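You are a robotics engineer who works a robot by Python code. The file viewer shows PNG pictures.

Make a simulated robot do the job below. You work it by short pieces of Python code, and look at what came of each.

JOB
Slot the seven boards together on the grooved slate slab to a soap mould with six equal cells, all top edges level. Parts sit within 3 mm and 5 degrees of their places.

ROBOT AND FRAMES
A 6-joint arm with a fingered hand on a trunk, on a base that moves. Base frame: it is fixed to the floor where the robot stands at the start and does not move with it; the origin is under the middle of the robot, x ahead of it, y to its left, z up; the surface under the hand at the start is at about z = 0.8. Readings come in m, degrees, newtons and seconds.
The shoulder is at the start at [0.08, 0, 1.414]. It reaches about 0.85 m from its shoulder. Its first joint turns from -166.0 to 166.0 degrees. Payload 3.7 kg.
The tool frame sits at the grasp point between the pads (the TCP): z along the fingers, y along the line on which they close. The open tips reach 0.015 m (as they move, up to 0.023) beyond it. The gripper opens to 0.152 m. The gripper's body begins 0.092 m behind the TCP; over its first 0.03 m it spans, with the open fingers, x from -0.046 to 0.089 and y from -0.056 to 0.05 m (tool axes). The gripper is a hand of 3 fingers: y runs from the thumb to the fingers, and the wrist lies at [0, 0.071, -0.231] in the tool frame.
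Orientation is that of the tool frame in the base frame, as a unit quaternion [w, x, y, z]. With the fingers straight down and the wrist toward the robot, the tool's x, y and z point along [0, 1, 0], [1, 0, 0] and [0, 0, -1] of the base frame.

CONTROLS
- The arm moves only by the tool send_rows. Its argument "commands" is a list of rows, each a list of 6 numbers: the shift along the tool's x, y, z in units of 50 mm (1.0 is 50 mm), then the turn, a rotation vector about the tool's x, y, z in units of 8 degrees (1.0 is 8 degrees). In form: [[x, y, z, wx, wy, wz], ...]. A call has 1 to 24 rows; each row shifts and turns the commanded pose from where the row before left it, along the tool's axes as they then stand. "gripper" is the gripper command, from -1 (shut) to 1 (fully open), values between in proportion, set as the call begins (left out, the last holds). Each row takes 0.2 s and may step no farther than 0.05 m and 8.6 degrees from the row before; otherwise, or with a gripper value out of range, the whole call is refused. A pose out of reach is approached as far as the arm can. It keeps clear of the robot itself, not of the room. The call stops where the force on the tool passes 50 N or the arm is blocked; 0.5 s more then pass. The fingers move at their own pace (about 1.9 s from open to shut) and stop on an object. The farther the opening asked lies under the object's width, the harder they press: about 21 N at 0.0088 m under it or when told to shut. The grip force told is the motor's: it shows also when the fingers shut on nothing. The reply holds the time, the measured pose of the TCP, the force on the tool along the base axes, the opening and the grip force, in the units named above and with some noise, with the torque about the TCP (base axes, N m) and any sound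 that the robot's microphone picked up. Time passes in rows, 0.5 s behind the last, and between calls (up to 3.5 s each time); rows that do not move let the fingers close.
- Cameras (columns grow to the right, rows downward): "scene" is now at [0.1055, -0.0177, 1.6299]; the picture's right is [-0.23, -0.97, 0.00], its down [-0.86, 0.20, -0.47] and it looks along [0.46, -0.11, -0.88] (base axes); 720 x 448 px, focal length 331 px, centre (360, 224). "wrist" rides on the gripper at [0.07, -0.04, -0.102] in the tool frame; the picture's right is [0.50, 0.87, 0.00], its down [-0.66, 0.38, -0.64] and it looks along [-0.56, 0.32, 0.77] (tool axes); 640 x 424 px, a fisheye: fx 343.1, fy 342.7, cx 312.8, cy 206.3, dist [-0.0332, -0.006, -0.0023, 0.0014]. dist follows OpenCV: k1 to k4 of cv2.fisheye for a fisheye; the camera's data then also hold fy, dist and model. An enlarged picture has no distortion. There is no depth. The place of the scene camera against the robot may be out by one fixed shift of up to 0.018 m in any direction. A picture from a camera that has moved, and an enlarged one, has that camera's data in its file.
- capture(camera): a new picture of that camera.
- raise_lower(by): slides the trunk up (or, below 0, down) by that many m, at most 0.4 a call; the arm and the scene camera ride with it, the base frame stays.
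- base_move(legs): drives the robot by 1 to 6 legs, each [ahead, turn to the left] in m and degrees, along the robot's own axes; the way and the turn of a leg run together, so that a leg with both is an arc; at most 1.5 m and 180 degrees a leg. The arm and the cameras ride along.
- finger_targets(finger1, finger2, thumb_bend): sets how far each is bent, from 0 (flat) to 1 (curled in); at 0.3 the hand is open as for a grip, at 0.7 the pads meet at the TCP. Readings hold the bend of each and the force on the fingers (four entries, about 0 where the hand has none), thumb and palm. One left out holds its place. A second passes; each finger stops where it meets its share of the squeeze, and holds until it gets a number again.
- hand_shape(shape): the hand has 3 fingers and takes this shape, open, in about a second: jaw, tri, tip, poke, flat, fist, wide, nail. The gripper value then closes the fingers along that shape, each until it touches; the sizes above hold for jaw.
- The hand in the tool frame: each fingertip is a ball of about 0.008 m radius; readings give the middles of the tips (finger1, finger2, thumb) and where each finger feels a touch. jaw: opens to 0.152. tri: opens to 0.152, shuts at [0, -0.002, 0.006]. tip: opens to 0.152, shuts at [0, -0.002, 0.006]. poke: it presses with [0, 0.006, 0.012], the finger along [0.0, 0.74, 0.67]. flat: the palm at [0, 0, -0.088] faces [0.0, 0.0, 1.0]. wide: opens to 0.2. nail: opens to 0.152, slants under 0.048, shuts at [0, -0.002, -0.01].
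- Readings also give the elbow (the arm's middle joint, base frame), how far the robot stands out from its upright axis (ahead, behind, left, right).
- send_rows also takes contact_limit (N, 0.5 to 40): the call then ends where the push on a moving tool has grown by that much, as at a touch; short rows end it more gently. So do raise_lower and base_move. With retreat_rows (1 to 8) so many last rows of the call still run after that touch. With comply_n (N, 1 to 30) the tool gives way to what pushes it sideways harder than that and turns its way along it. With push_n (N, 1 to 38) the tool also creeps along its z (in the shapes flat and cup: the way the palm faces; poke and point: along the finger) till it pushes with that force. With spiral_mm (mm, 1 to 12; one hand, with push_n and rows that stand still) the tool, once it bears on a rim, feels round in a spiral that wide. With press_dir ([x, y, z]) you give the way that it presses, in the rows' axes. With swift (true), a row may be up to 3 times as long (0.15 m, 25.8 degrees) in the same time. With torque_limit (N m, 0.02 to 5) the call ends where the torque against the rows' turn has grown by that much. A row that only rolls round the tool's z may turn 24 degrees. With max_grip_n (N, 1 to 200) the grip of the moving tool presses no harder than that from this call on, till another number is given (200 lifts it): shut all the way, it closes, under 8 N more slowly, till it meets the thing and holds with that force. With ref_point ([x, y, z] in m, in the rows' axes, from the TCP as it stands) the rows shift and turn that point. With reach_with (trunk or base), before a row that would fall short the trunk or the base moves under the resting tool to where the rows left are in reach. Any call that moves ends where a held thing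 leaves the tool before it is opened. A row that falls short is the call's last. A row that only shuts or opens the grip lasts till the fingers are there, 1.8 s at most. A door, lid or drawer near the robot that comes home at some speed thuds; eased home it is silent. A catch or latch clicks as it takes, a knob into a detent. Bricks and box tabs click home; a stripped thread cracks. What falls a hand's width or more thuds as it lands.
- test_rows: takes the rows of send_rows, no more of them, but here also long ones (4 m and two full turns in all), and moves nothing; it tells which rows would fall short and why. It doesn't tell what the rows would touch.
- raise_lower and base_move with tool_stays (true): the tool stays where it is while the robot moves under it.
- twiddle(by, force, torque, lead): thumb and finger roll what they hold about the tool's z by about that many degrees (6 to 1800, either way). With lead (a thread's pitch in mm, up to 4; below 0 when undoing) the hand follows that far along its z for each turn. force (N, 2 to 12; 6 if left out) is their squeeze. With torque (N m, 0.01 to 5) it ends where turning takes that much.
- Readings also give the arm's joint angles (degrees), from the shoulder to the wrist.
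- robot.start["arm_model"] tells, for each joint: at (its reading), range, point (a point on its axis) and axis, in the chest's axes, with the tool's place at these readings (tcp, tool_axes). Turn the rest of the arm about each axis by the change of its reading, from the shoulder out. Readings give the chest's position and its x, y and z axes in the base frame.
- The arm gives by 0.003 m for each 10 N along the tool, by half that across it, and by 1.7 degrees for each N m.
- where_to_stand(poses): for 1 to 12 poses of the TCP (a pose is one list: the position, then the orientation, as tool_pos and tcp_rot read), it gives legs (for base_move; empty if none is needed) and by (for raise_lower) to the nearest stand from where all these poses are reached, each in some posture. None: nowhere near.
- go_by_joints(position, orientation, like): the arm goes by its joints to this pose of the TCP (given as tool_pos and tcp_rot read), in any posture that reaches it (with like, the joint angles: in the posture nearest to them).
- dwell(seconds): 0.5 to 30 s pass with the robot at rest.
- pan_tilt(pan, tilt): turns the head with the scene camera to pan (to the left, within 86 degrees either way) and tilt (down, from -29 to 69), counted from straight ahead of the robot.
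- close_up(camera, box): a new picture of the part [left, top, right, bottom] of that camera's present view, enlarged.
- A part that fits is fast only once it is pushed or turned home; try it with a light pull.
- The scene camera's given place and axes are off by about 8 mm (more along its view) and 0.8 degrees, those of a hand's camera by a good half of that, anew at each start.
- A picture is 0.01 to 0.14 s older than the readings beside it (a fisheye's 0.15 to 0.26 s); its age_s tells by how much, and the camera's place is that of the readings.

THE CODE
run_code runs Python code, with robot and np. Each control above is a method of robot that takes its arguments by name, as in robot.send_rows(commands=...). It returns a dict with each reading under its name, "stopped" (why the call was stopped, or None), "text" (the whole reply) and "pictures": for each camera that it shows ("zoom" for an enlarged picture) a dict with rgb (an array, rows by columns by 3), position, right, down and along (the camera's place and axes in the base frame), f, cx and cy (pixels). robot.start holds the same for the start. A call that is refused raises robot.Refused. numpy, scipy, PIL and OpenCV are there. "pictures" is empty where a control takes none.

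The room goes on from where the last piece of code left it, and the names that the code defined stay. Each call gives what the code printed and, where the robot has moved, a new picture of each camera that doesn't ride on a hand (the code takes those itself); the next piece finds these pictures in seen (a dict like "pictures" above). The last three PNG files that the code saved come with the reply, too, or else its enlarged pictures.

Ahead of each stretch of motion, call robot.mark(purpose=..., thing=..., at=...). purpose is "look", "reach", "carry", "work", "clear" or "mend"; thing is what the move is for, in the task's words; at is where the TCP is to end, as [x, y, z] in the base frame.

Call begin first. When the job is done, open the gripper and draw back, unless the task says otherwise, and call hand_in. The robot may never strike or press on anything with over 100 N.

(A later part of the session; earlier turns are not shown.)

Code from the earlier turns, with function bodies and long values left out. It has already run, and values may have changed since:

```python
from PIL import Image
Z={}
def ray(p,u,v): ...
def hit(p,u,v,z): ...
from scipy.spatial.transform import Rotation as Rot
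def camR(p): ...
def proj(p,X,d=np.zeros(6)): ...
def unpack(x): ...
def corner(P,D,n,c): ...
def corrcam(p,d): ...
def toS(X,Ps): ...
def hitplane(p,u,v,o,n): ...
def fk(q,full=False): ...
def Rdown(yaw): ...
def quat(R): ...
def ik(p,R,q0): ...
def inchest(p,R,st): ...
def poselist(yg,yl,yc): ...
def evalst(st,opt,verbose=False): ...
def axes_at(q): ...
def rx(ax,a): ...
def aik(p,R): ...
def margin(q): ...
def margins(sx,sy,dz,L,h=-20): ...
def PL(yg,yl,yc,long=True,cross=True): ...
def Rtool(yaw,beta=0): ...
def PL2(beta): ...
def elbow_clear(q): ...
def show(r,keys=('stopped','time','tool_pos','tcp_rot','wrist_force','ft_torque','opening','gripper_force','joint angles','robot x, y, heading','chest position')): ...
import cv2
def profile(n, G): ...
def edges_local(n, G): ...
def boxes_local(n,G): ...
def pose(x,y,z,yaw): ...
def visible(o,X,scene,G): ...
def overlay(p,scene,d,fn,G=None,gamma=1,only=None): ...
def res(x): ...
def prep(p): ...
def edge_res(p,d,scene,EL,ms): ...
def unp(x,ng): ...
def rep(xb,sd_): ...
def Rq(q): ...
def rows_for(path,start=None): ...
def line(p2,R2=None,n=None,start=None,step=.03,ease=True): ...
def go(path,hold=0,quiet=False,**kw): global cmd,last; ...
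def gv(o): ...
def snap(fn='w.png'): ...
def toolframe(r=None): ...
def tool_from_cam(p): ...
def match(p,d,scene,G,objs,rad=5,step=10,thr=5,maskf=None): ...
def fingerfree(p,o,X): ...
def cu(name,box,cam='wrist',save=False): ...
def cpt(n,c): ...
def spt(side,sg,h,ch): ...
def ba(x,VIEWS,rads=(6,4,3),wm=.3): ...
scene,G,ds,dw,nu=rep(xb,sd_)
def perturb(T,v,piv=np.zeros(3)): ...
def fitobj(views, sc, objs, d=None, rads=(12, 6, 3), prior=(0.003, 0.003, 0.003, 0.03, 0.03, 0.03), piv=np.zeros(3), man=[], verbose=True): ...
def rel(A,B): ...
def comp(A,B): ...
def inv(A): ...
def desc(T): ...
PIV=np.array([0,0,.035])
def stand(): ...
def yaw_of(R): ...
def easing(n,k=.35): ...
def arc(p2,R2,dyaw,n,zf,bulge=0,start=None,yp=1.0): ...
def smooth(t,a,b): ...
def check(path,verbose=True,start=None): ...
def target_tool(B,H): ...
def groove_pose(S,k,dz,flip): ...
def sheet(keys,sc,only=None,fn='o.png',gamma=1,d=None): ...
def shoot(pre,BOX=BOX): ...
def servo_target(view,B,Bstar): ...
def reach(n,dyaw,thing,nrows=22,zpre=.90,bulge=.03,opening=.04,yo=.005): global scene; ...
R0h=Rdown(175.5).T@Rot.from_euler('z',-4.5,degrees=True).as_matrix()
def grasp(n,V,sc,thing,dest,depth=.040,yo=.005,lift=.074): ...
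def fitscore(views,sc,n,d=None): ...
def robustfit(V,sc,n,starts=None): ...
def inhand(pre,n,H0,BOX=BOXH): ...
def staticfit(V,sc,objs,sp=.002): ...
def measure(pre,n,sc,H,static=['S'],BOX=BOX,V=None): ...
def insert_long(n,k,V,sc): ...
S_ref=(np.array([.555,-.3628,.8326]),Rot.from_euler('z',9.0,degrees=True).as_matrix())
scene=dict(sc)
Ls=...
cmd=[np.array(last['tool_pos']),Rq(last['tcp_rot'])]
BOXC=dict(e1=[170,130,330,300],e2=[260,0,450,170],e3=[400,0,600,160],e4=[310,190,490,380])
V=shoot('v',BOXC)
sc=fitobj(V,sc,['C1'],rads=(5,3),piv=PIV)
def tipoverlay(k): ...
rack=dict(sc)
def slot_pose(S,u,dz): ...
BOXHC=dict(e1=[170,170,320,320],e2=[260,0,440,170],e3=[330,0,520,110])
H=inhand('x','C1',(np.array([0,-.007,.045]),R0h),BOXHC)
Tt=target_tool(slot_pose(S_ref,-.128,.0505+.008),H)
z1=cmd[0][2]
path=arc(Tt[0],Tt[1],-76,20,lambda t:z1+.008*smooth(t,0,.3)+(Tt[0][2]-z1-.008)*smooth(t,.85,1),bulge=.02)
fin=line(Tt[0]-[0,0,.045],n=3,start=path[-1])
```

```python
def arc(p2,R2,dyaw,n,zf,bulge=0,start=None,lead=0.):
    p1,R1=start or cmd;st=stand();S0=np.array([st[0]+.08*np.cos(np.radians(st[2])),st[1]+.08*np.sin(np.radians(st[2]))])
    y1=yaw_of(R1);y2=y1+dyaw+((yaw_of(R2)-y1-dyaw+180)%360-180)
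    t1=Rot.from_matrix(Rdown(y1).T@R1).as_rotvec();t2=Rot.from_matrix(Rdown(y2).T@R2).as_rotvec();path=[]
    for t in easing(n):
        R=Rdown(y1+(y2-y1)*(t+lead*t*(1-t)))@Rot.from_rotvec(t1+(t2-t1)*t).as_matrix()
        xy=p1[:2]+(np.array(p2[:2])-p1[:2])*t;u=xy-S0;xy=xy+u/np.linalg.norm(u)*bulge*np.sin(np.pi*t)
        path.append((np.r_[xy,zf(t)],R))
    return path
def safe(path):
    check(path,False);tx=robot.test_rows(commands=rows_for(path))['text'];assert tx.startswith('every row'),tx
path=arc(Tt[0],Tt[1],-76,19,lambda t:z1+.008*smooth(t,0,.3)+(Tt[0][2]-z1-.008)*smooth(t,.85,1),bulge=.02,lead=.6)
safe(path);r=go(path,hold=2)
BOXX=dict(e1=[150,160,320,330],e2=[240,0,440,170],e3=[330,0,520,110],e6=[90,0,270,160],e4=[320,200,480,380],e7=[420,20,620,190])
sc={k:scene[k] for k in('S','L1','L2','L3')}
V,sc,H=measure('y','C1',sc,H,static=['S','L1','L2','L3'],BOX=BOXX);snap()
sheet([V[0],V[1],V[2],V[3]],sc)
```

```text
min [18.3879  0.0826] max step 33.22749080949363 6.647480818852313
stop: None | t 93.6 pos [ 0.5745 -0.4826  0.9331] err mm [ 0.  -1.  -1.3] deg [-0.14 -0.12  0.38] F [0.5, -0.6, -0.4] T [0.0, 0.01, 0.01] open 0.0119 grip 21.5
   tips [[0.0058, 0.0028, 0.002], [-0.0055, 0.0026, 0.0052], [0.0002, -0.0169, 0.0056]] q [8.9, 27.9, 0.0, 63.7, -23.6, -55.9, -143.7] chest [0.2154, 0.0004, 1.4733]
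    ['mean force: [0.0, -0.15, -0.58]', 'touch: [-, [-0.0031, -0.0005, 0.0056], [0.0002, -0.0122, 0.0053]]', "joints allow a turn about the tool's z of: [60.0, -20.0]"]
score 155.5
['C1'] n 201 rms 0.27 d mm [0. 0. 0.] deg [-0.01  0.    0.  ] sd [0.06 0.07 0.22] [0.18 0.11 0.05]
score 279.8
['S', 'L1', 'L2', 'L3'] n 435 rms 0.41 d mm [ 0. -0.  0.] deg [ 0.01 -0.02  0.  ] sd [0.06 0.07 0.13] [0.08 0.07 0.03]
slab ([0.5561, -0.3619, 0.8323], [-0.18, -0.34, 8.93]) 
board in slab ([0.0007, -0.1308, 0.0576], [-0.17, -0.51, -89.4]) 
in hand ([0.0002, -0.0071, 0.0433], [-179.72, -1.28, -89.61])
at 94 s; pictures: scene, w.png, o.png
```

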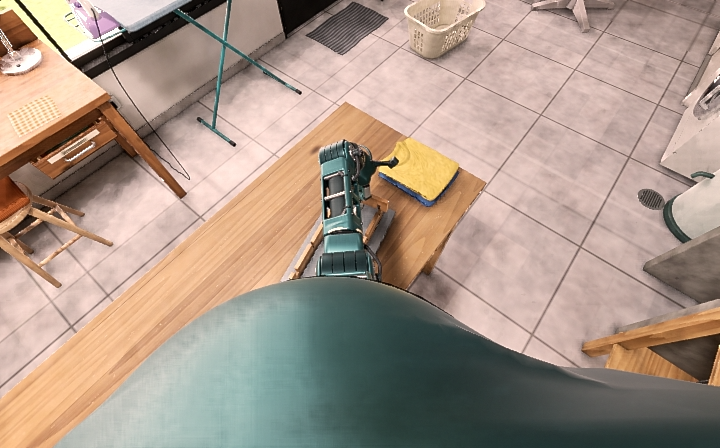

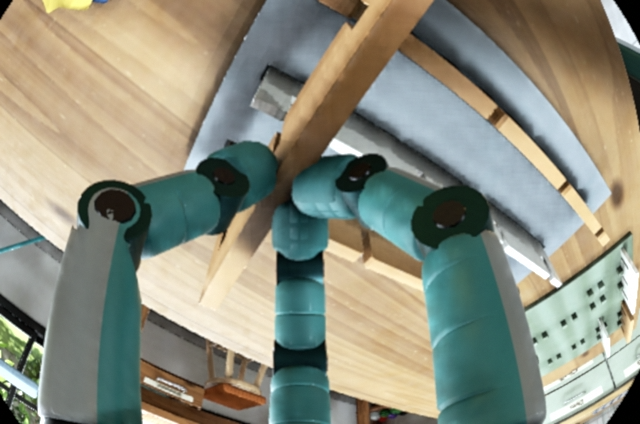

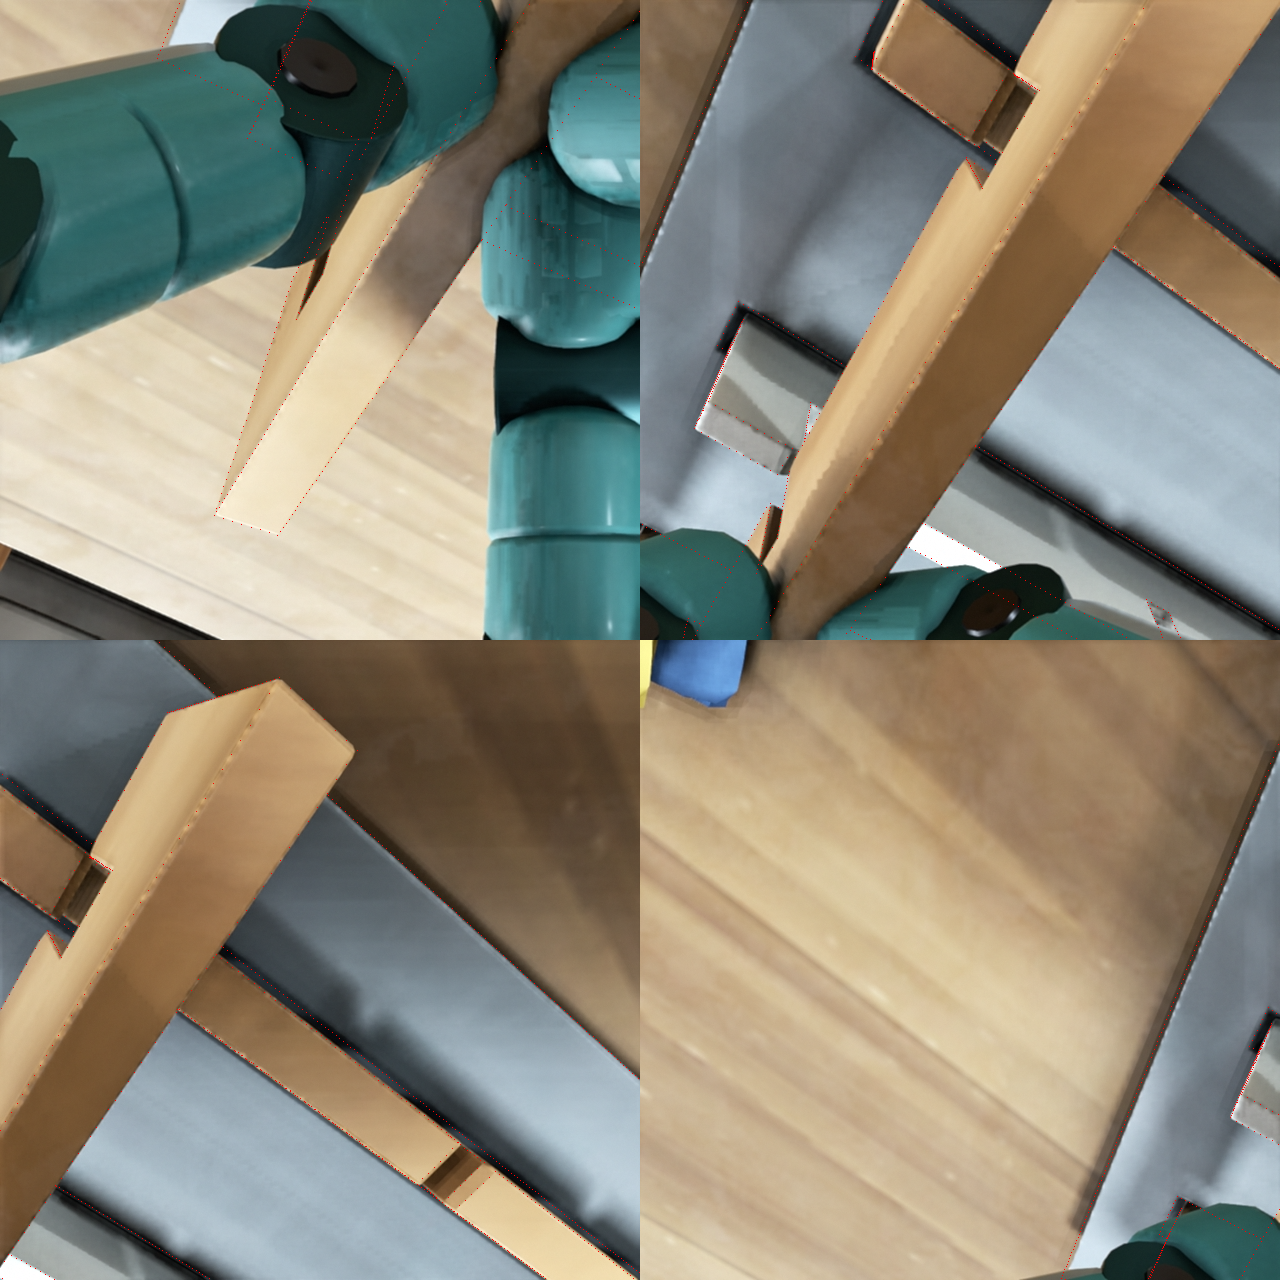

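```python
T=servo_target(V[0],sc['C1'],slot_pose(sc['S'],-.128,.052))
path=line(*T,n=2,ease=False);path+=line(T[0]+[0,0,-.023],n=3,start=path[-1],ease=False)
r=go(path,hold=2,contact_limit=4)
BOXX=dict(e1=[150,160,320,330],e2=[220,0,420,170],e3=[330,0,520,110],e4=[320,200,480,380],e7=[420,20,620,190])
V,sc,H=measure('z','C1',sc,H,static=['S','L1','L2','L3'],BOX=BOXX)
s2=dict(sc)
for n in('L1','L2','L3'): s2=fitobj(V,s2,[n],rads=(6,3),piv=PIV,prior=(.001,.001,.0005,.002,.02,.003),verbose=False);print(n,desc(rel(sc['S'],s2[n])))
sheet([V[0],V[1],V[2],V[4]],sc)
```

```text
stop: None | t 95.5 pos [ 0.5743 -0.4786  0.905 ] err mm [ 0.9  1.2 -0.8] deg [ 0.02 -0.1  -0.06] F [0.1, 1.1, -1.0] T [0.02, 0.0, -0.01] open 0.012 grip 20.4
   tips [[0.0058, 0.0028, 0.002], [-0.0055, 0.0026, 0.0052], [0.0002, -0.0169, 0.0056]] q [8.9, 28.9, 0.0, 55.8, -25.7, -50.3, -139.3] chest [0.2154, 0.0005, 1.4733]
    ['mean force: [-0.58, -0.45, -1.08]', 'touch: [-, [-0.0031, 0.0002, 0.0054], [0.0002, -0.0135, 0.005]]', "joints allow a turn about the tool's z of: [50.0, -20.0]"]
score 143.9
['C1'] n 191 rms 0.29 d mm [0. 0. 0.] deg [-0.01  0.01  0.  ] sd [0.06 0.07 0.23] [0.18 0.11 0.05]
score 249.5
['S', 'L1', 'L2', 'L3'] n 380 rms 0.39 d mm [ 0.  0. -0.] deg [ 0. -0. -0.] sd [0.06 0.06 0.1 ] [0.07 0.06 0.03]
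slab ([0.5539, -0.3624, 0.8328], [-0.23, -0.22, 8.91]) 
board in slab ([0.0007, -0.1266, 0.0282], [-0.12, 0.49, -90.49]) 
in hand ([0.0005, -0.0068, 0.0434], [179.98, -1.65, -89.33])
L1 ([-0.0006, -0.0004, -0.0051], [-0.0, -0.63, 179.98])
L2 ([0.0618, -0.0005, -0.0051], [-0.02, -0.11, 179.95])
L3 ([-0.0619, -0.0005, -0.0051], [0.06, 0.21, -179.95])
at 95 s; pictures: scene, o.png
```

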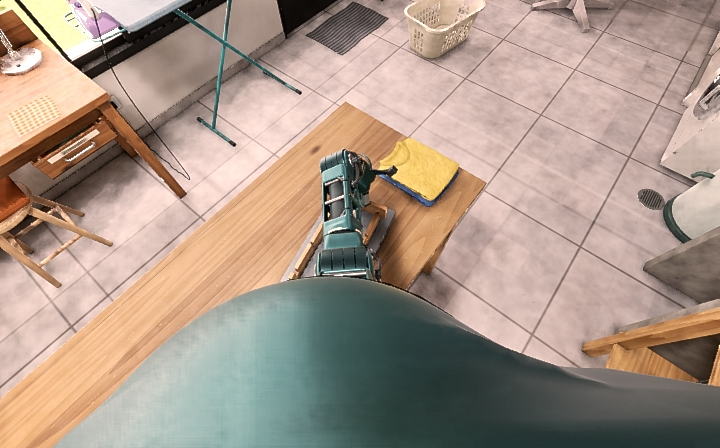

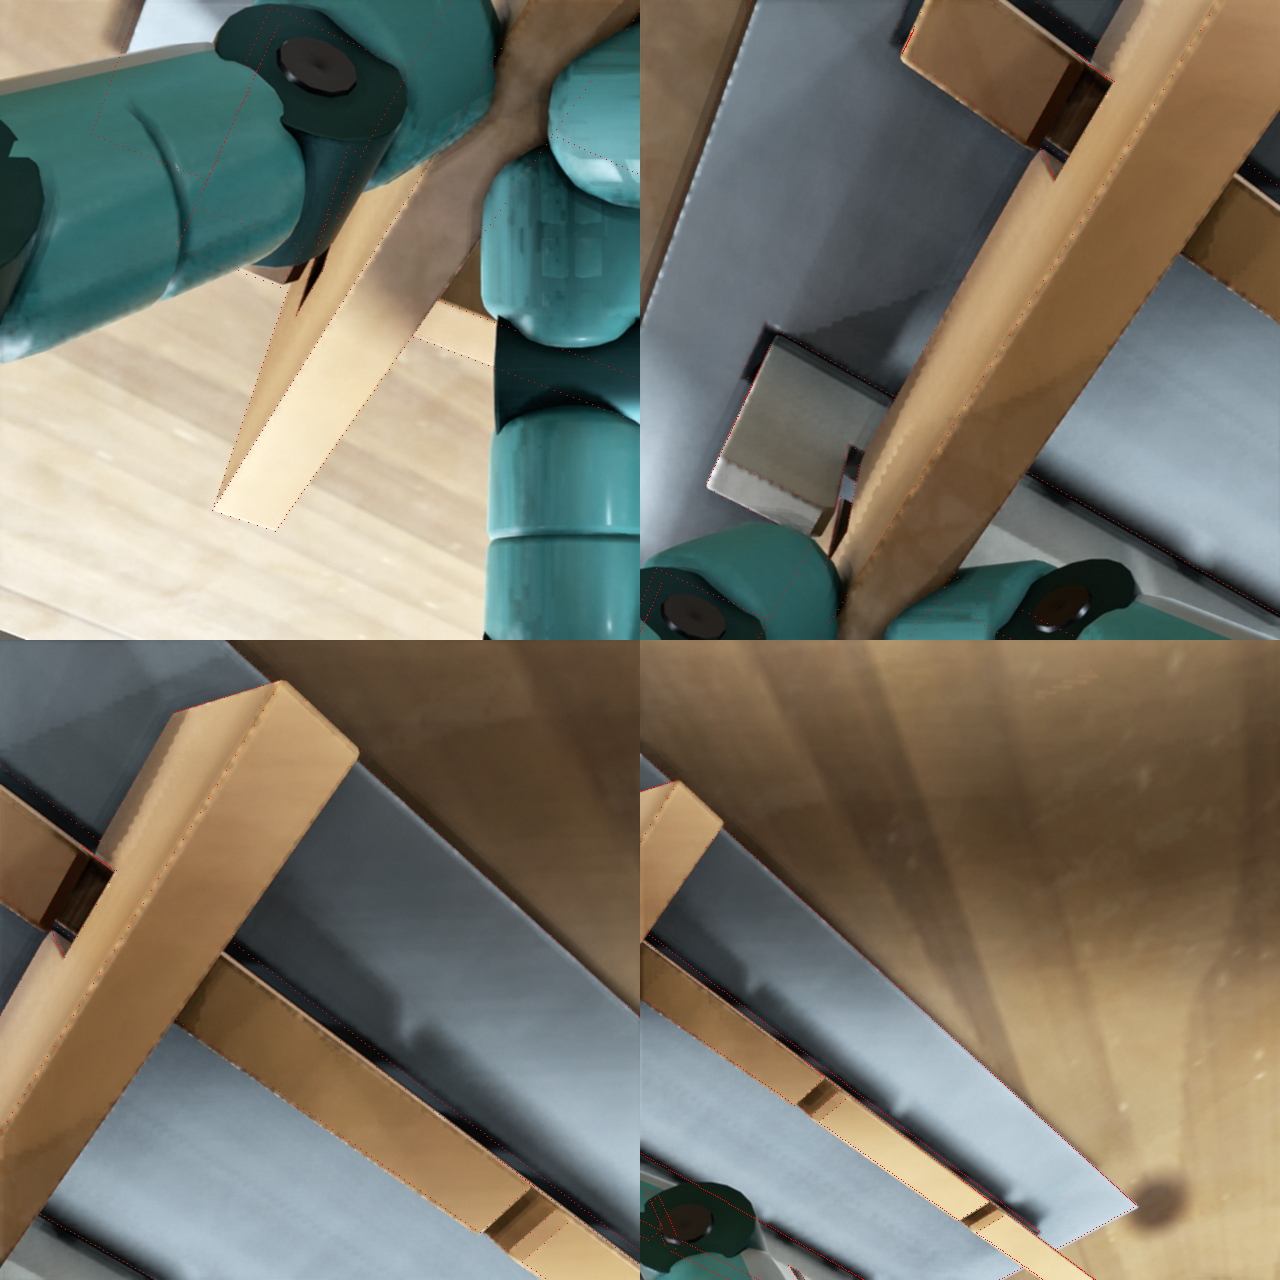

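```python
Bs=slot_pose(sc['S'],-.128,.0268);Bs=(Bs[0]+sc['S'][1]@[-.0002,0,0],Bs[1])
T=servo_target(V[0],sc['C1'],Bs)
r=go(line(*T,n=1),hold=2,contact_limit=4)
V,sc,H=measure('A','C1',sc,H,static=['S','L1','L2','L3'],BOX=BOXX)
sheet([V[0],V[1]],sc)
```

```text
stop: None | t 96.2 pos [ 0.574  -0.4812  0.9031] err mm [ 1.4  0.1 -1.2] deg [ 0.05 -0.29  0.04] F [-0.4, 0.4, -0.5] T [0.01, 0.03, 0.0] open 0.012 grip 21.1
   tips [[0.0058, 0.0028, 0.002], [-0.0055, 0.0026, 0.0052], [0.0002, -0.0169, 0.0056]] q [9.1, 28.7, 0.0, 55.7, -25.5, -49.3, -139.7] chest [0.2153, 0.0004, 1.4733]
    ['mean force: [0.17, 0.27, -0.82]', 'touch: [-, [-0.0037, 0.0003, 0.0047], [-0.0001, -0.0124, 0.0057]]', "joints allow a turn about the tool's z of: [50.0, -20.0]"]
score 131.6
['C1'] n 177 rms 0.30 d mm [0. 0. 0.] deg [-0.01  0.01  0.  ] sd [0.07 0.08 0.27] [0.22 0.12 0.05]
score 294.8
['S', 'L1', 'L2', 'L3'] n 426 rms 0.36 d mm [-0.1 -0.  -0. ] deg [-0.01  0.06  0.01] sd [0.07 0.07 0.11] [0.08 0.06 0.03]
slab ([0.5561, -0.3615, 0.8324], [-0.33, -0.01, 8.87]) 
board in slab ([0.0007, -0.1288, 0.0271], [0.43, 0.13, -90.09]) 
in hand ([0.0004, -0.0069, 0.0433], [-179.85, -1.69, -89.3])
at 96 s; pictures: scene, o.png
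```

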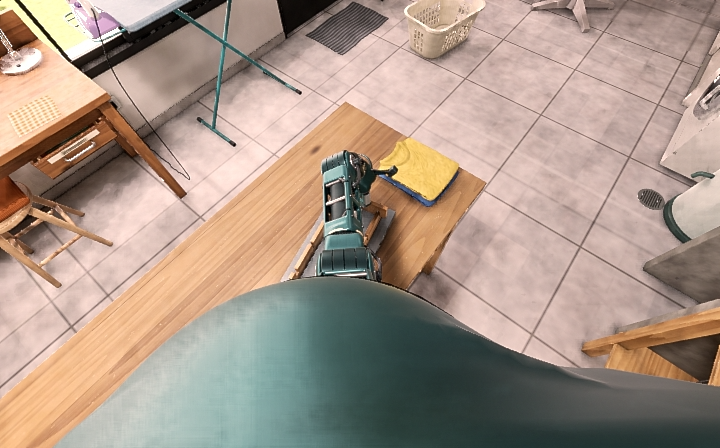

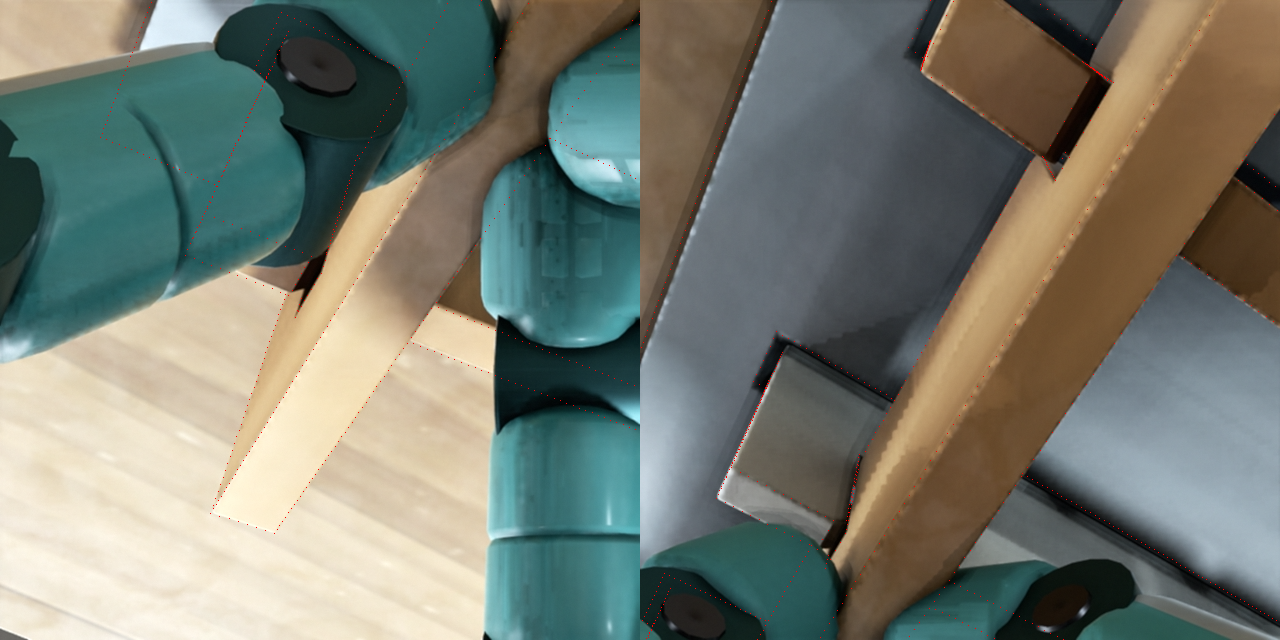

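```python
dx=sc['S'][1]@[-.0008,.0002,0]
path=[(cmd[0]+dx+[0,0,-.001],cmd[1])];path+=line(path[-1][0]+[0,0,-.010],n=5,start=path[-1],ease=False)
r=go(path,hold=2,contact_limit=3);print(r['finger forces'])
V,sc,H=measure('B','C1',sc,H,static=['S','L1','L2','L3'],BOX=BOXX)
sheet([V[0],V[1]],sc)
```

```text
stop: stopped in row 5: the force on the tool changed by as much as was asked; the commanded pose now lies on the row's line, as far along as the tool got | t 97.7 pos [ 0.572  -0.4806  0.8981] err mm [0.2 0.6 4.8] deg [ 0.17 -0.28  0.04] F [0.9, 0.1, -0.9] T [0.01, 0.01, 0.0] open 0.012 grip 20.6
   tips [[0.0058, 0.0028, 0.002], [-0.0055, 0.0026, 0.0052], [0.0002, -0.0169, 0.0056]] q [9.2, 28.8, 0.0, 54.4, -25.8, -48.2, -139.3] chest [0.2154, 0.0004, 1.4733]
    ['touch: [-, [-0.0028, 0.0, 0.0045], [-0.0009, -0.013, 0.0059]]', "joints allow a turn about the tool's z of: [40.0, -20.0]", "stopped in row 5: the force on the tool changed by as much as was asked; the commanded pose now lies on the row's line, as far along as the tool got"]
[0.0, 23.6, 0.0, 0.0, 23.5, 0.0]
score 116.6
['C1'] n 149 rms 0.23 d mm [0. 0. 0.] deg [-0.    0.01  0.  ] sd [0.06 0.08 0.24] [0.18 0.12 0.05]
score 272.3
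['S', 'L1', 'L2', 'L3'] n 411 rms 0.38 d mm [-0. -0.  0.] deg [0.   0.03 0.01] sd [0.07 0.06 0.1 ] [0.07 0.06 0.03]
slab ([0.5548, -0.3628, 0.832], [-0.24, -0.1, 8.91]) 
board in slab ([0.0001, -0.1286, 0.0219], [0.69, 0.29, -90.03]) 
in hand ([0.0002, -0.0067, 0.0434], [-179.53, -1.85, -89.3])
at 98 s; pictures: scene, o.png
```

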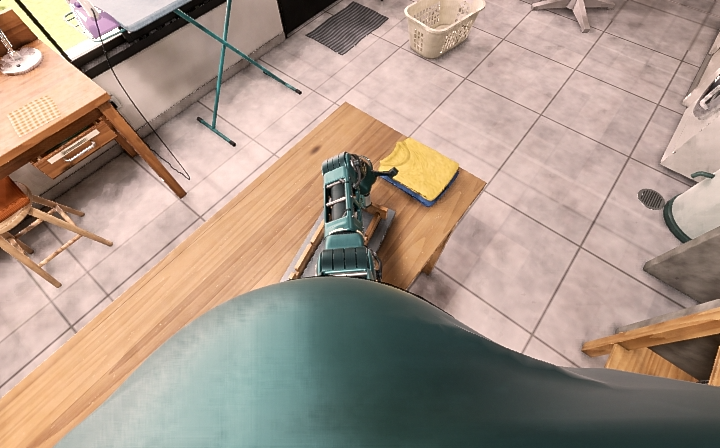

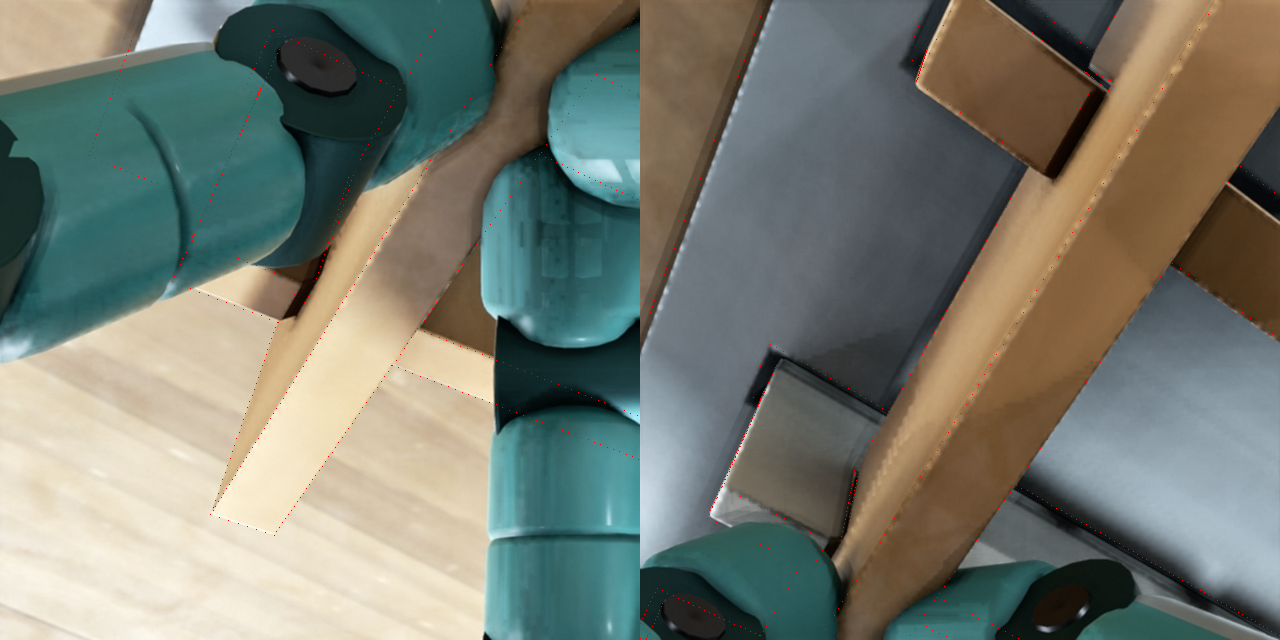

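```python
robot.mark(purpose='clear',thing='thick cross board',at=[float(cmd[0][0]),float(cmd[0][1]),0.92])
r=go([tuple(cmd)]+line([cmd[0][0],cmd[0][1],.92],n=3),hold=2,gripper=gv(.026))
V=shoot('C',BOXX);snap()
sc['C1']=slot_pose(sc['S'],-.128,.0007)
sc=staticfit(V,sc,['S','L1','L2','L3','C1'])
s2=dict(sc)
for n in('L1','L2','L3','C1'): s2=fitobj(V,s2,[n],rads=(8,4,3),piv=PIV,prior=(.001,.001,.002,.01,.02,.005),verbose=False);print(n,desc(rel(sc['S'],s2[n])))
sheet([V[0],V[1],V[2],V[4]],s2)
```

```text
stop: None | t 99.9 pos [ 0.5712 -0.4807  0.9209] err mm [-0.8 -0.1  0.9] deg [-0.11 -0.01 -0.  ] F [-0.2, 0.4, 1.3] T [0.0, 0.05, -0.01] open 0.0262 grip 0.0
   tips [[0.0183, 0.0106, 0.0068], [-0.0178, 0.0098, 0.006], [-0.0001, -0.021, 0.0056]] q [9.3, 27.6, 0.0, 61.6, -23.7, -53.5, -142.6] chest [0.2154, 0.0005, 1.4733]
    ['mean force: [0.29, -0.37, 0.14]', "joints allow a turn about the tool's z of: [60.0, -20.0]"]
score 351.9
['S', 'L1', 'L2', 'L3', 'C1'] n 602 rms 0.44 d mm [ 0.1  0.  -0. ] deg [ 0.03 -0.02  0.01] sd [0.07 0.06 0.09] [0.05 0.06 0.02]
L1 ([0.0, -0.0006, -0.0049], [0.07, 0.12, -179.97])
L2 ([0.0624, -0.0003, -0.0053], [-0.03, 0.4, 179.9])
L3 ([-0.0624, -0.0006, -0.0048], [0.0, 0.39, 179.97])
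C1 ([0.0002, -0.1282, 0.0004], [0.02, -0.03, -89.88])
at 100 s; pictures: scene, w.png, o.png
```

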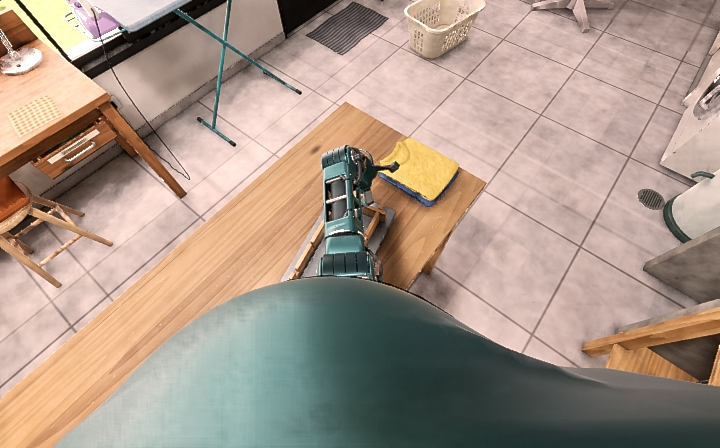

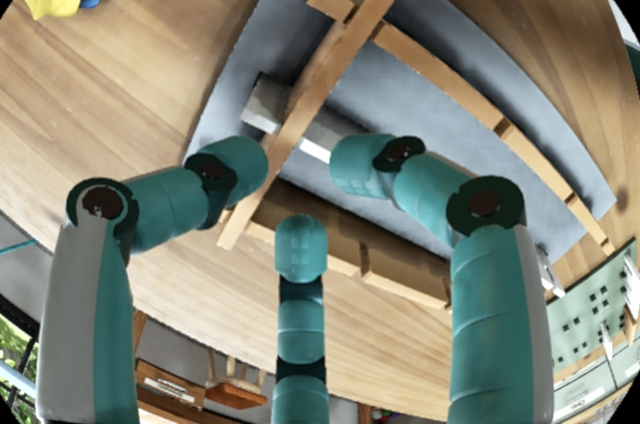

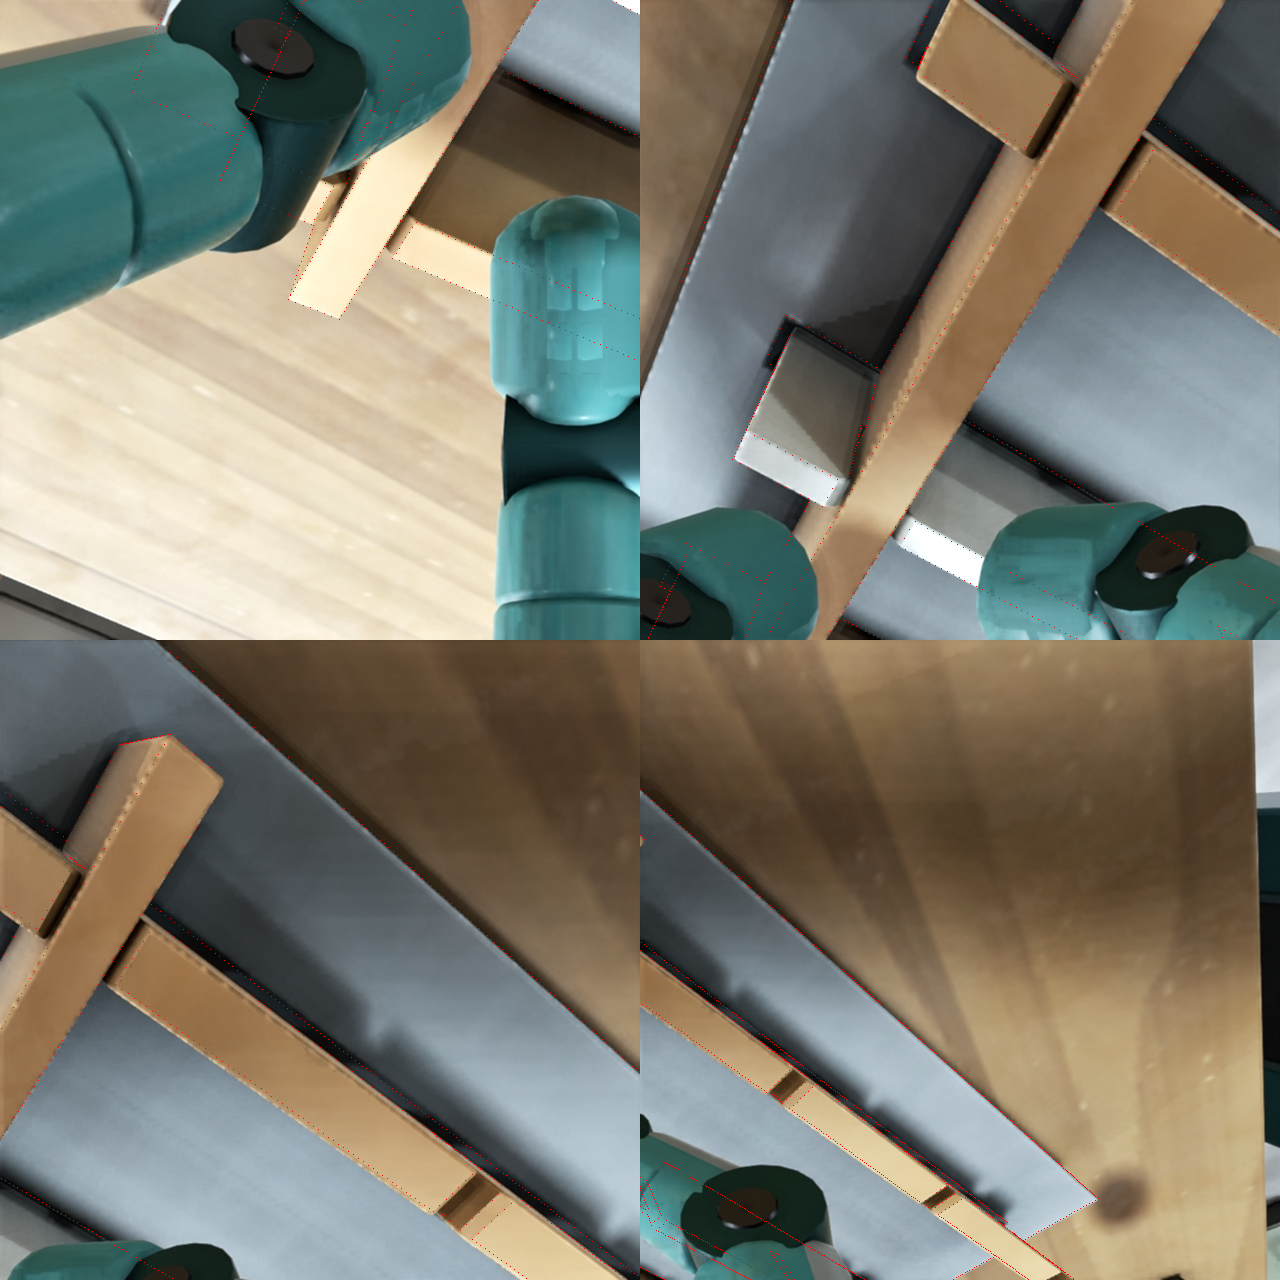

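```python
S_ref=(np.array([.555,-.3624,.8324]),Rot.from_euler('z',8.92,degrees=True).as_matrix())
Ls['C1']=(np.array([0,-.1284,.0005]),Rot.from_euler('z',-90,degrees=True).as_matrix())
def built(): 
    d={'S':S_ref};d.update({n:comp(S_ref,Ls[n]) for n in Ls});return d
def reach_cross(n,thing,yo,nrows,pre,lead=-.5):
    global rack
    c=rack[n][0];Rg=Rdown(175.5);pg=np.r_[c[:2],.897]+Rg[:,1]*yo;z1=cmd[0][2]
    path=arc(pg,Rg,76,nrows,lambda t:z1+(.897-z1)*smooth(t,.7,1),bulge=.04,lead=lead);safe(path)
    robot.mark(purpose='reach',thing=thing,at=[float(pg[0]),float(pg[1]),0.866])
    go(path,hold=2,gripper=gv(.034))
    V=shoot(pre,BOXC);snap()
    sc=staticfit(V,rack,[n]+[k for k in rack if k!=n])
    sc=fitobj(V,sc,[n],rads=(5,3),piv=PIV,prior=(.003,.003,.002,.005,.02,.02));print(desc(sc[n]),desc(rel(tool_from_cam(Z[V[0]]),sc[n])))
    sheet(V[:2],sc);return V,sc
rack.pop('C1')
V,sc=reach_cross('C2','thin cross board',.005,18,'D')
```

```text
min [13.5773  0.0559] max step 40.26997266859609 6.678336968805377
Traceback (most recent call last):
  File "code57", line 16, in <module>
    V,sc=reach_cross('C2','thin cross board',.005,18,'D')
         ~~~~~~~~~~~^^^^^^^^^^^^^^^^^^^^^^^^^^^^^^^^^^^^^
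  File "code57", line 8, in reach_cross
    path=arc(pg,Rg,76,nrows,lambda t:z1+(.897-z1)*smooth(t,.7,1),bulge=.04,lead=lead);safe(path)
                                                                                      ~~~~^^^^^^
  File "code52", line 11, in safe
    check(path,False);tx=robot.test_rows(commands=rows_for(path))['text'];assert tx.startswith('every row'),tx
                                                                                 ~~~~~~~~~~~~~^^^^^^^^^^^^^
AssertionError: would fall short: row 14, 15 (row 14: the arm would meet the robot's body; short by 0.038 m and 6.0 degrees; another posture of the arm reaches the last pose; with reach_with the robot looks for a place from which the rows are in reach)
fingertips at the last pose, as now bent (base frame): [[0.418, 0.018, 0.891], [0.422, 0.054, 0.891], [0.451, 0.034, 0.891]]
at 100 s; pictures: scene
```

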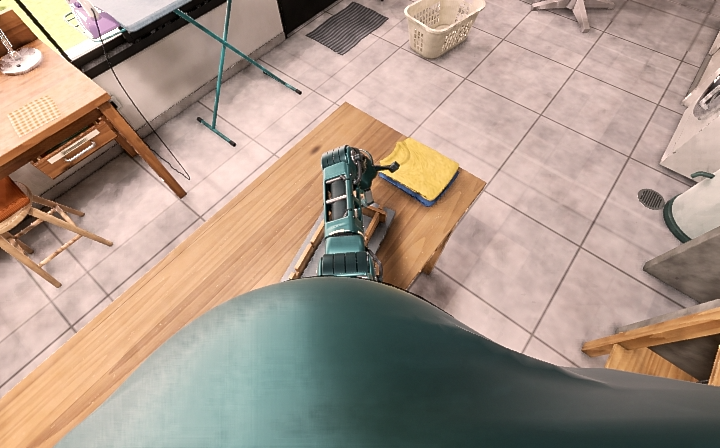

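```python
def bez(p2,R2,dyaw,n,zf,ctrl,lead=0.,start=None):
    p1,R1=start or cmd;path=arc(p2,R2,dyaw,n,zf,0,start,lead);out=[]
    for t,(p,R) in zip(easing(n),path):
        xy=(1-t)**2*p1[:2]+2*t*(1-t)*np.array(ctrl)+t*t*np.array(p2[:2]);out.append((np.r_[xy,p[2]],R))
    return out
c=rack['C2'][0];Rg=Rdown(175.5);pg=np.r_[c[:2],.897]+Rg[:,1]*.005;z1=cmd[0][2]
for ctrl in([.56,-.05],[.58,0],[.6,.03]):
    path=bez(pg,Rg,76,20,lambda t:z1+(.897-z1)*smooth(t,.7,1),ctrl,lead=-.3);check(path,False);print(robot.test_rows(commands=rows_for(path))['text'].split('\n')[0])
check(path)
```

```text
min [25.4604  0.0844] max step 44.72836095036602 5.276875634887515
every row is in reach
min [26.9686  0.0995] max step 49.295596794356584 5.276875634887515
every row is in reach
min [26.9686  0.1097] max step 52.08579153771431 5.276875634887515
every row is in reach
[ 0.573 -0.462  0.92 ] 101 [   8.   25.    0.   67.  -23.  -56. -143.] [29.01  0.31]
[ 0.575 -0.425  0.92 ] 103 [   5.   19.    0.   75.  -23.  -59. -143.] [28.61  0.29]
[ 0.576 -0.373  0.92 ] 106 [  -0.   13.    0.   85.  -24.  -63. -143.] [29.07  0.25]
[ 0.576 -0.324  0.92 ] 109 [  -6.    7.    0.   93.  -24.  -66. -142.] [30.36  0.22]
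[ 0.575 -0.279  0.92 ] 112 [ -12.    2.    0.   99.  -26.  -68. -140.] [32.25  0.19]
[ 0.572 -0.236  0.92 ] 116 [ -18.   -2.    0.  103.  -27.  -70. -137.] [34.54  0.16]
[ 0.569 -0.196  0.92 ] 120 [ -25.   -5.    0.  107.  -28.  -71. -135.] [37.06  0.14]
[ 0.564 -0.16   0.92 ] 124 [ -32.   -8.    0.  110.  -30.  -73. -132.] [37.34  0.13]
[ 0.558 -0.126  0.92 ] 128 [ -38.  -10.    0.  112.  -31.  -74. -130.] [35.21  0.12]
[ 0.551 -0.096  0.92 ] 132 [ -45.  -12.    0.  113.  -32.  -75. -128.] [33.52  0.11]
[ 0.542 -0.069  0.92 ] 136 [ -51.  -14.    0.  115.  -33.  -76. -126.] [32.13  0.11]
[ 0.532 -0.045  0.92 ] 141 [ -57.  -15.    0.  116.  -33.  -77. -125.] [30.91  0.11]
[ 0.521 -0.024  0.92 ] 145 [ -63.  -17.    0.  117.  -33.  -77. -124.] [29.77  0.11]
[ 0.509 -0.006  0.92 ] 150 [ -68.  -18.    0.  118.  -34.  -77. -123.] [28.71  0.11]
[0.496 0.009 0.916] 155 [ -73.  -20.    0.  119.  -34.  -76. -122.] [28.26  0.12]
[0.481 0.021 0.91 ] 160 [ -77.  -22.    0.  119.  -34.  -74. -122.] [28.23  0.12]
[0.466 0.029 0.904] 165 [ -81.  -24.    0.  119.  -34.  -72. -121.] [28.26  0.13]
[0.449 0.035 0.899] 170 [ -86.  -26.    0.  119.  -34.  -70. -121.] [27.96  0.14]
[0.436 0.037 0.897] 174 [ -89.  -28.    0.  120.  -34.  -69. -121.] [27.4   0.14]
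[0.43  0.037 0.897] 176 [ -90.  -29.    0.  120.  -34.  -68. -121.] [26.97  0.14]
min [26.9686  0.1097] max step 52.08579153771431 5.276875634887515
at 100 s; pictures: scene
```

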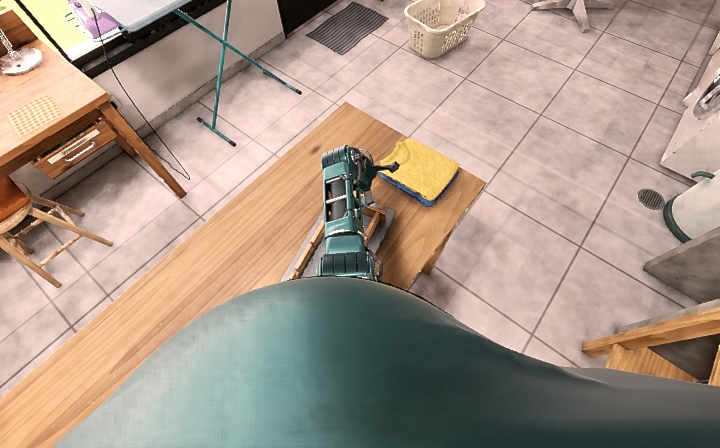

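```python
def reach_cross(n,thing,yo,nrows,pre,ctrl,lead=-.3):
    c=rack[n][0];Rg=Rdown(175.5);pg=np.r_[c[:2],.897]+Rg[:,1]*yo;z1=cmd[0][2]
    path=bez(pg,Rg,76,nrows,lambda t:z1+(.897-z1)*smooth(t,.7,1),ctrl,lead=lead);safe(path)
    robot.mark(purpose='reach',thing=thing,at=[float(pg[0]),float(pg[1]),0.866])
    go(path,hold=2,gripper=gv(.034))
    V=shoot(pre,BOXC);snap()
    sc=staticfit(V,rack,[n]+[k for k in rack if k!=n])
    sc=fitobj(V,sc,[n],rads=(5,3),piv=PIV,prior=(.003,.003,.002,.005,.02,.02));print(desc(sc[n]),desc(rel(tool_from_cam(Z[V[0]]),sc[n])))
    sheet(V[:2],sc);return V,sc
BOXC=dict(e1=[170,130,330,300],e2=[260,0,450,170],e3=[330,0,520,110],e4=[130,220,300,400])
V,sc=reach_cross('C2','thin cross board',.005,20,'D',[.565,-.04])
```

```text
min [25.7776  0.0878] max step 45.63071864960143 5.276875634887515
stop: None | t 104.4 pos [0.4313 0.0366 0.8978] err mm [ 1.  -0.4  0.8] deg [-0.24  0.09  0.04] F [-0.2, 0.4, 0.3] T [-0.02, -0.04, -0.01] open 0.0342 grip 0.1
   tips [[0.0218, 0.0141, 0.0058], [-0.0219, 0.0134, 0.0062], [0.0001, -0.025, 0.0059]] q [-90.2, -28.9, 0.0, 120.0, -33.5, -68.2, -120.9] chest [0.2153, 0.0006, 1.4733]
    ['mean force: [-0.16, 0.39, 0.01]', "joints allow a turn about the tool's z of: [60.0, -30.0]"]
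score 305.0
['C2', 'C3', 'C4'] n 455 rms 0.39 d mm [-0.   0.  -0.1] deg [ 0.05 -0.04 -0.01] sd [0.06 0.06 0.21] [0.11 0.09 0.02]
['C2'] n 211 rms 0.32 d mm [ 0.1 -0.1 -0.1] deg [ 0.24 -0.09 -0.18] sd [0.06 0.07 0.22] [0.17 0.11 0.05]
([0.4348, 0.0362, 0.8168], [0.18, -0.23, -4.73]) ([-0.0009, -0.0044, 0.0802], [-179.64, 0.29, -89.71])
at 104 s; pictures: scene, w.png, o.png
```

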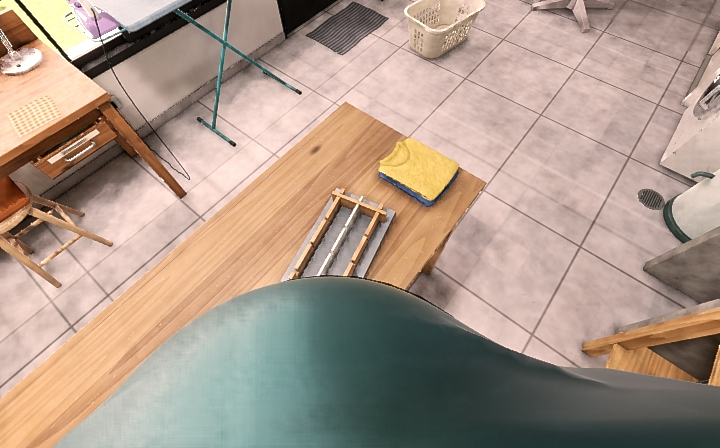

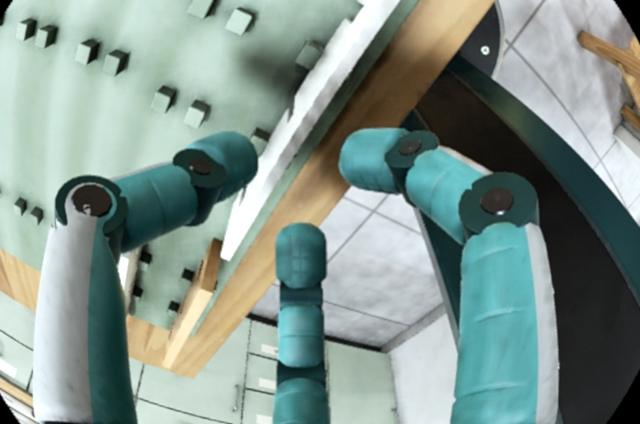

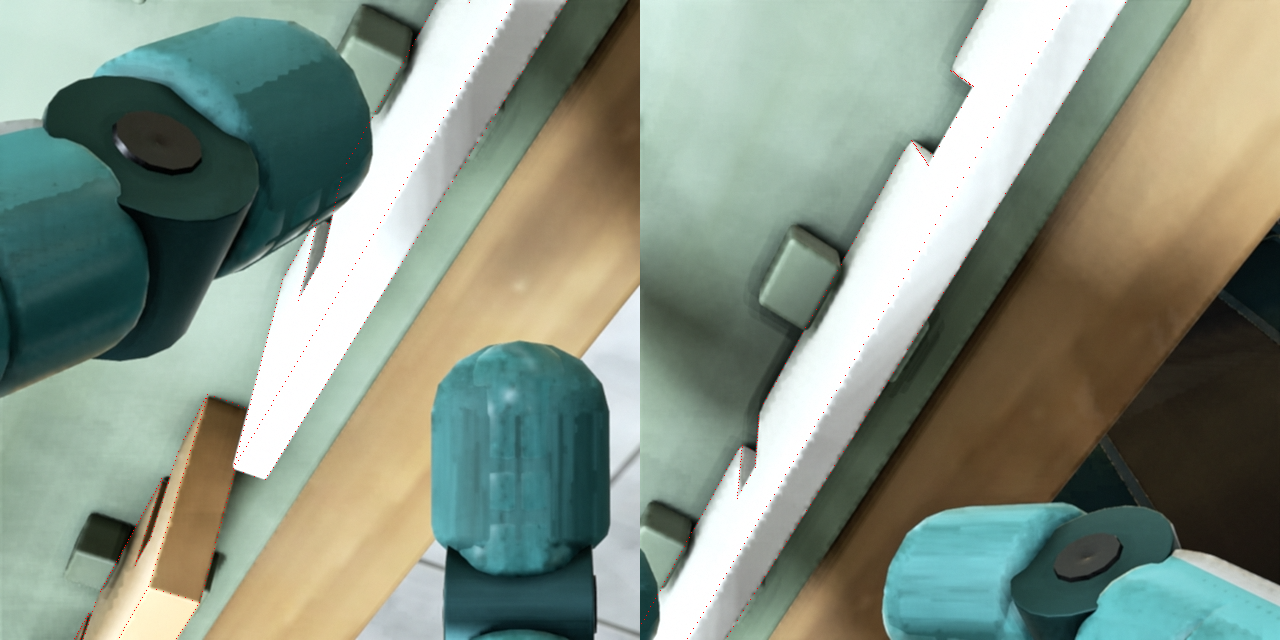

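```python
rack=dict(sc)
r=grasp('C2',V,sc,'thin cross board',slot_pose(S_ref,-.042,.067)[0],depth=.047,yo=.005,lift=.072)
H=inhand('E','C2',(np.array([0,-.005,.046]),R0h),BOXHC)
def plan_carry(u,ctrl,n,dz=.0505+.006):
    Tt=target_tool(slot_pose(S_ref,u,dz),H);print(desc(Tt),yaw_of(Tt[1]));z1=cmd[0][2];zc=Tt[0][2]+.009
    path=bez(Tt[0],Tt[1],-76,n,lambda t:z1+(zc-z1)*smooth(t,0,.3)+(Tt[0][2]-zc)*smooth(t,.85,1),ctrl,lead=.4)
    safe(path+line(Tt[0]-[0,0,.04],n=2,start=path[-1]));return path
path=plan_carry(-.042,[.57,-.02],20)
```

```text
stop: None | t 105.7 pos [0.4293 0.0367 0.8653] err mm [-0.4 -1.2  1.5] deg [-0.24  0.09  0.33] F [0.3, -0.7, -0.2] T [-0.03, -0.02, -0.01] open 0.0342 grip 0.0
    ["joints allow a turn about the tool's z of: [80.0, -30.0]"]
stop: None | t 107.6 pos [0.4291 0.0365 0.8649] err mm [-0.6 -1.4  1.1] deg [-0.24  0.09  0.33] F [0.6, 0.5, -0.9] T [0.0, 0.0, -0.02] open 0.0052 grip 20.5
   tips [[0.0062, 0.0035, 0.0049], [-0.006, 0.0031, 0.0055], [-0.0002, -0.0135, 0.0057]] q [-90.6, -28.0, 0.0, 112.3, -35.4, -62.9, -116.3] chest [0.2153, 0.0006, 1.4733]
    ['mean force: [0.04, 0.03, 0.03]', 'touch: [[0.0032, 0.0002, 0.0056], [-0.0026, -0.0002, 0.0053], [0.0006, -0.0079, 0.0061]]', "joints allow a turn about the tool's z of: [80.0, -30.0]"]
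[13.8, 14.4, 0.0, 0.1, 14.9, 0.0]
stop: None | t 109.3 pos [0.4301 0.0362 0.9359] err mm [ 0.4 -1.7  0.1] deg [-0.24  0.09  0.33] F [-0.4, 0.0, 0.3] T [0.04, 0.04, 0.02] open 0.0052 grip 20.8
   tips [[0.0062, 0.0035, 0.0049], [-0.005, 0.0032, 0.0047], [0.0004, -0.0134, 0.0058]] q [-90.5, -29.3, 0.0, 128.5, -32.2, -75.2, -125.3] chest [0.2153, 0.0007, 1.4733]
    ['touch: [-, -, [-0.0003, -0.0075, 0.0058]]', "joints allow a turn about the tool's z of: [50.0, -30.0]"]
score 136.4
['C2'] n 180 rms 0.32 d mm [0. 0. 0.] deg [-0.03  0.02  0.01] sd [0.06 0.06 0.2 ] [0.17 0.1  0.05]
in hand ([0.0004, -0.0046, 0.0461], [179.31, -1.51, -89.67])
([0.5605, -0.3985, 0.9348], [-178.49, 0.68, -170.75]) 99.23600650295236
min [18.7522  0.1001] max step 39.37644274299371 5.627778911725475
at 109 s; pictures: scene, o.png
```

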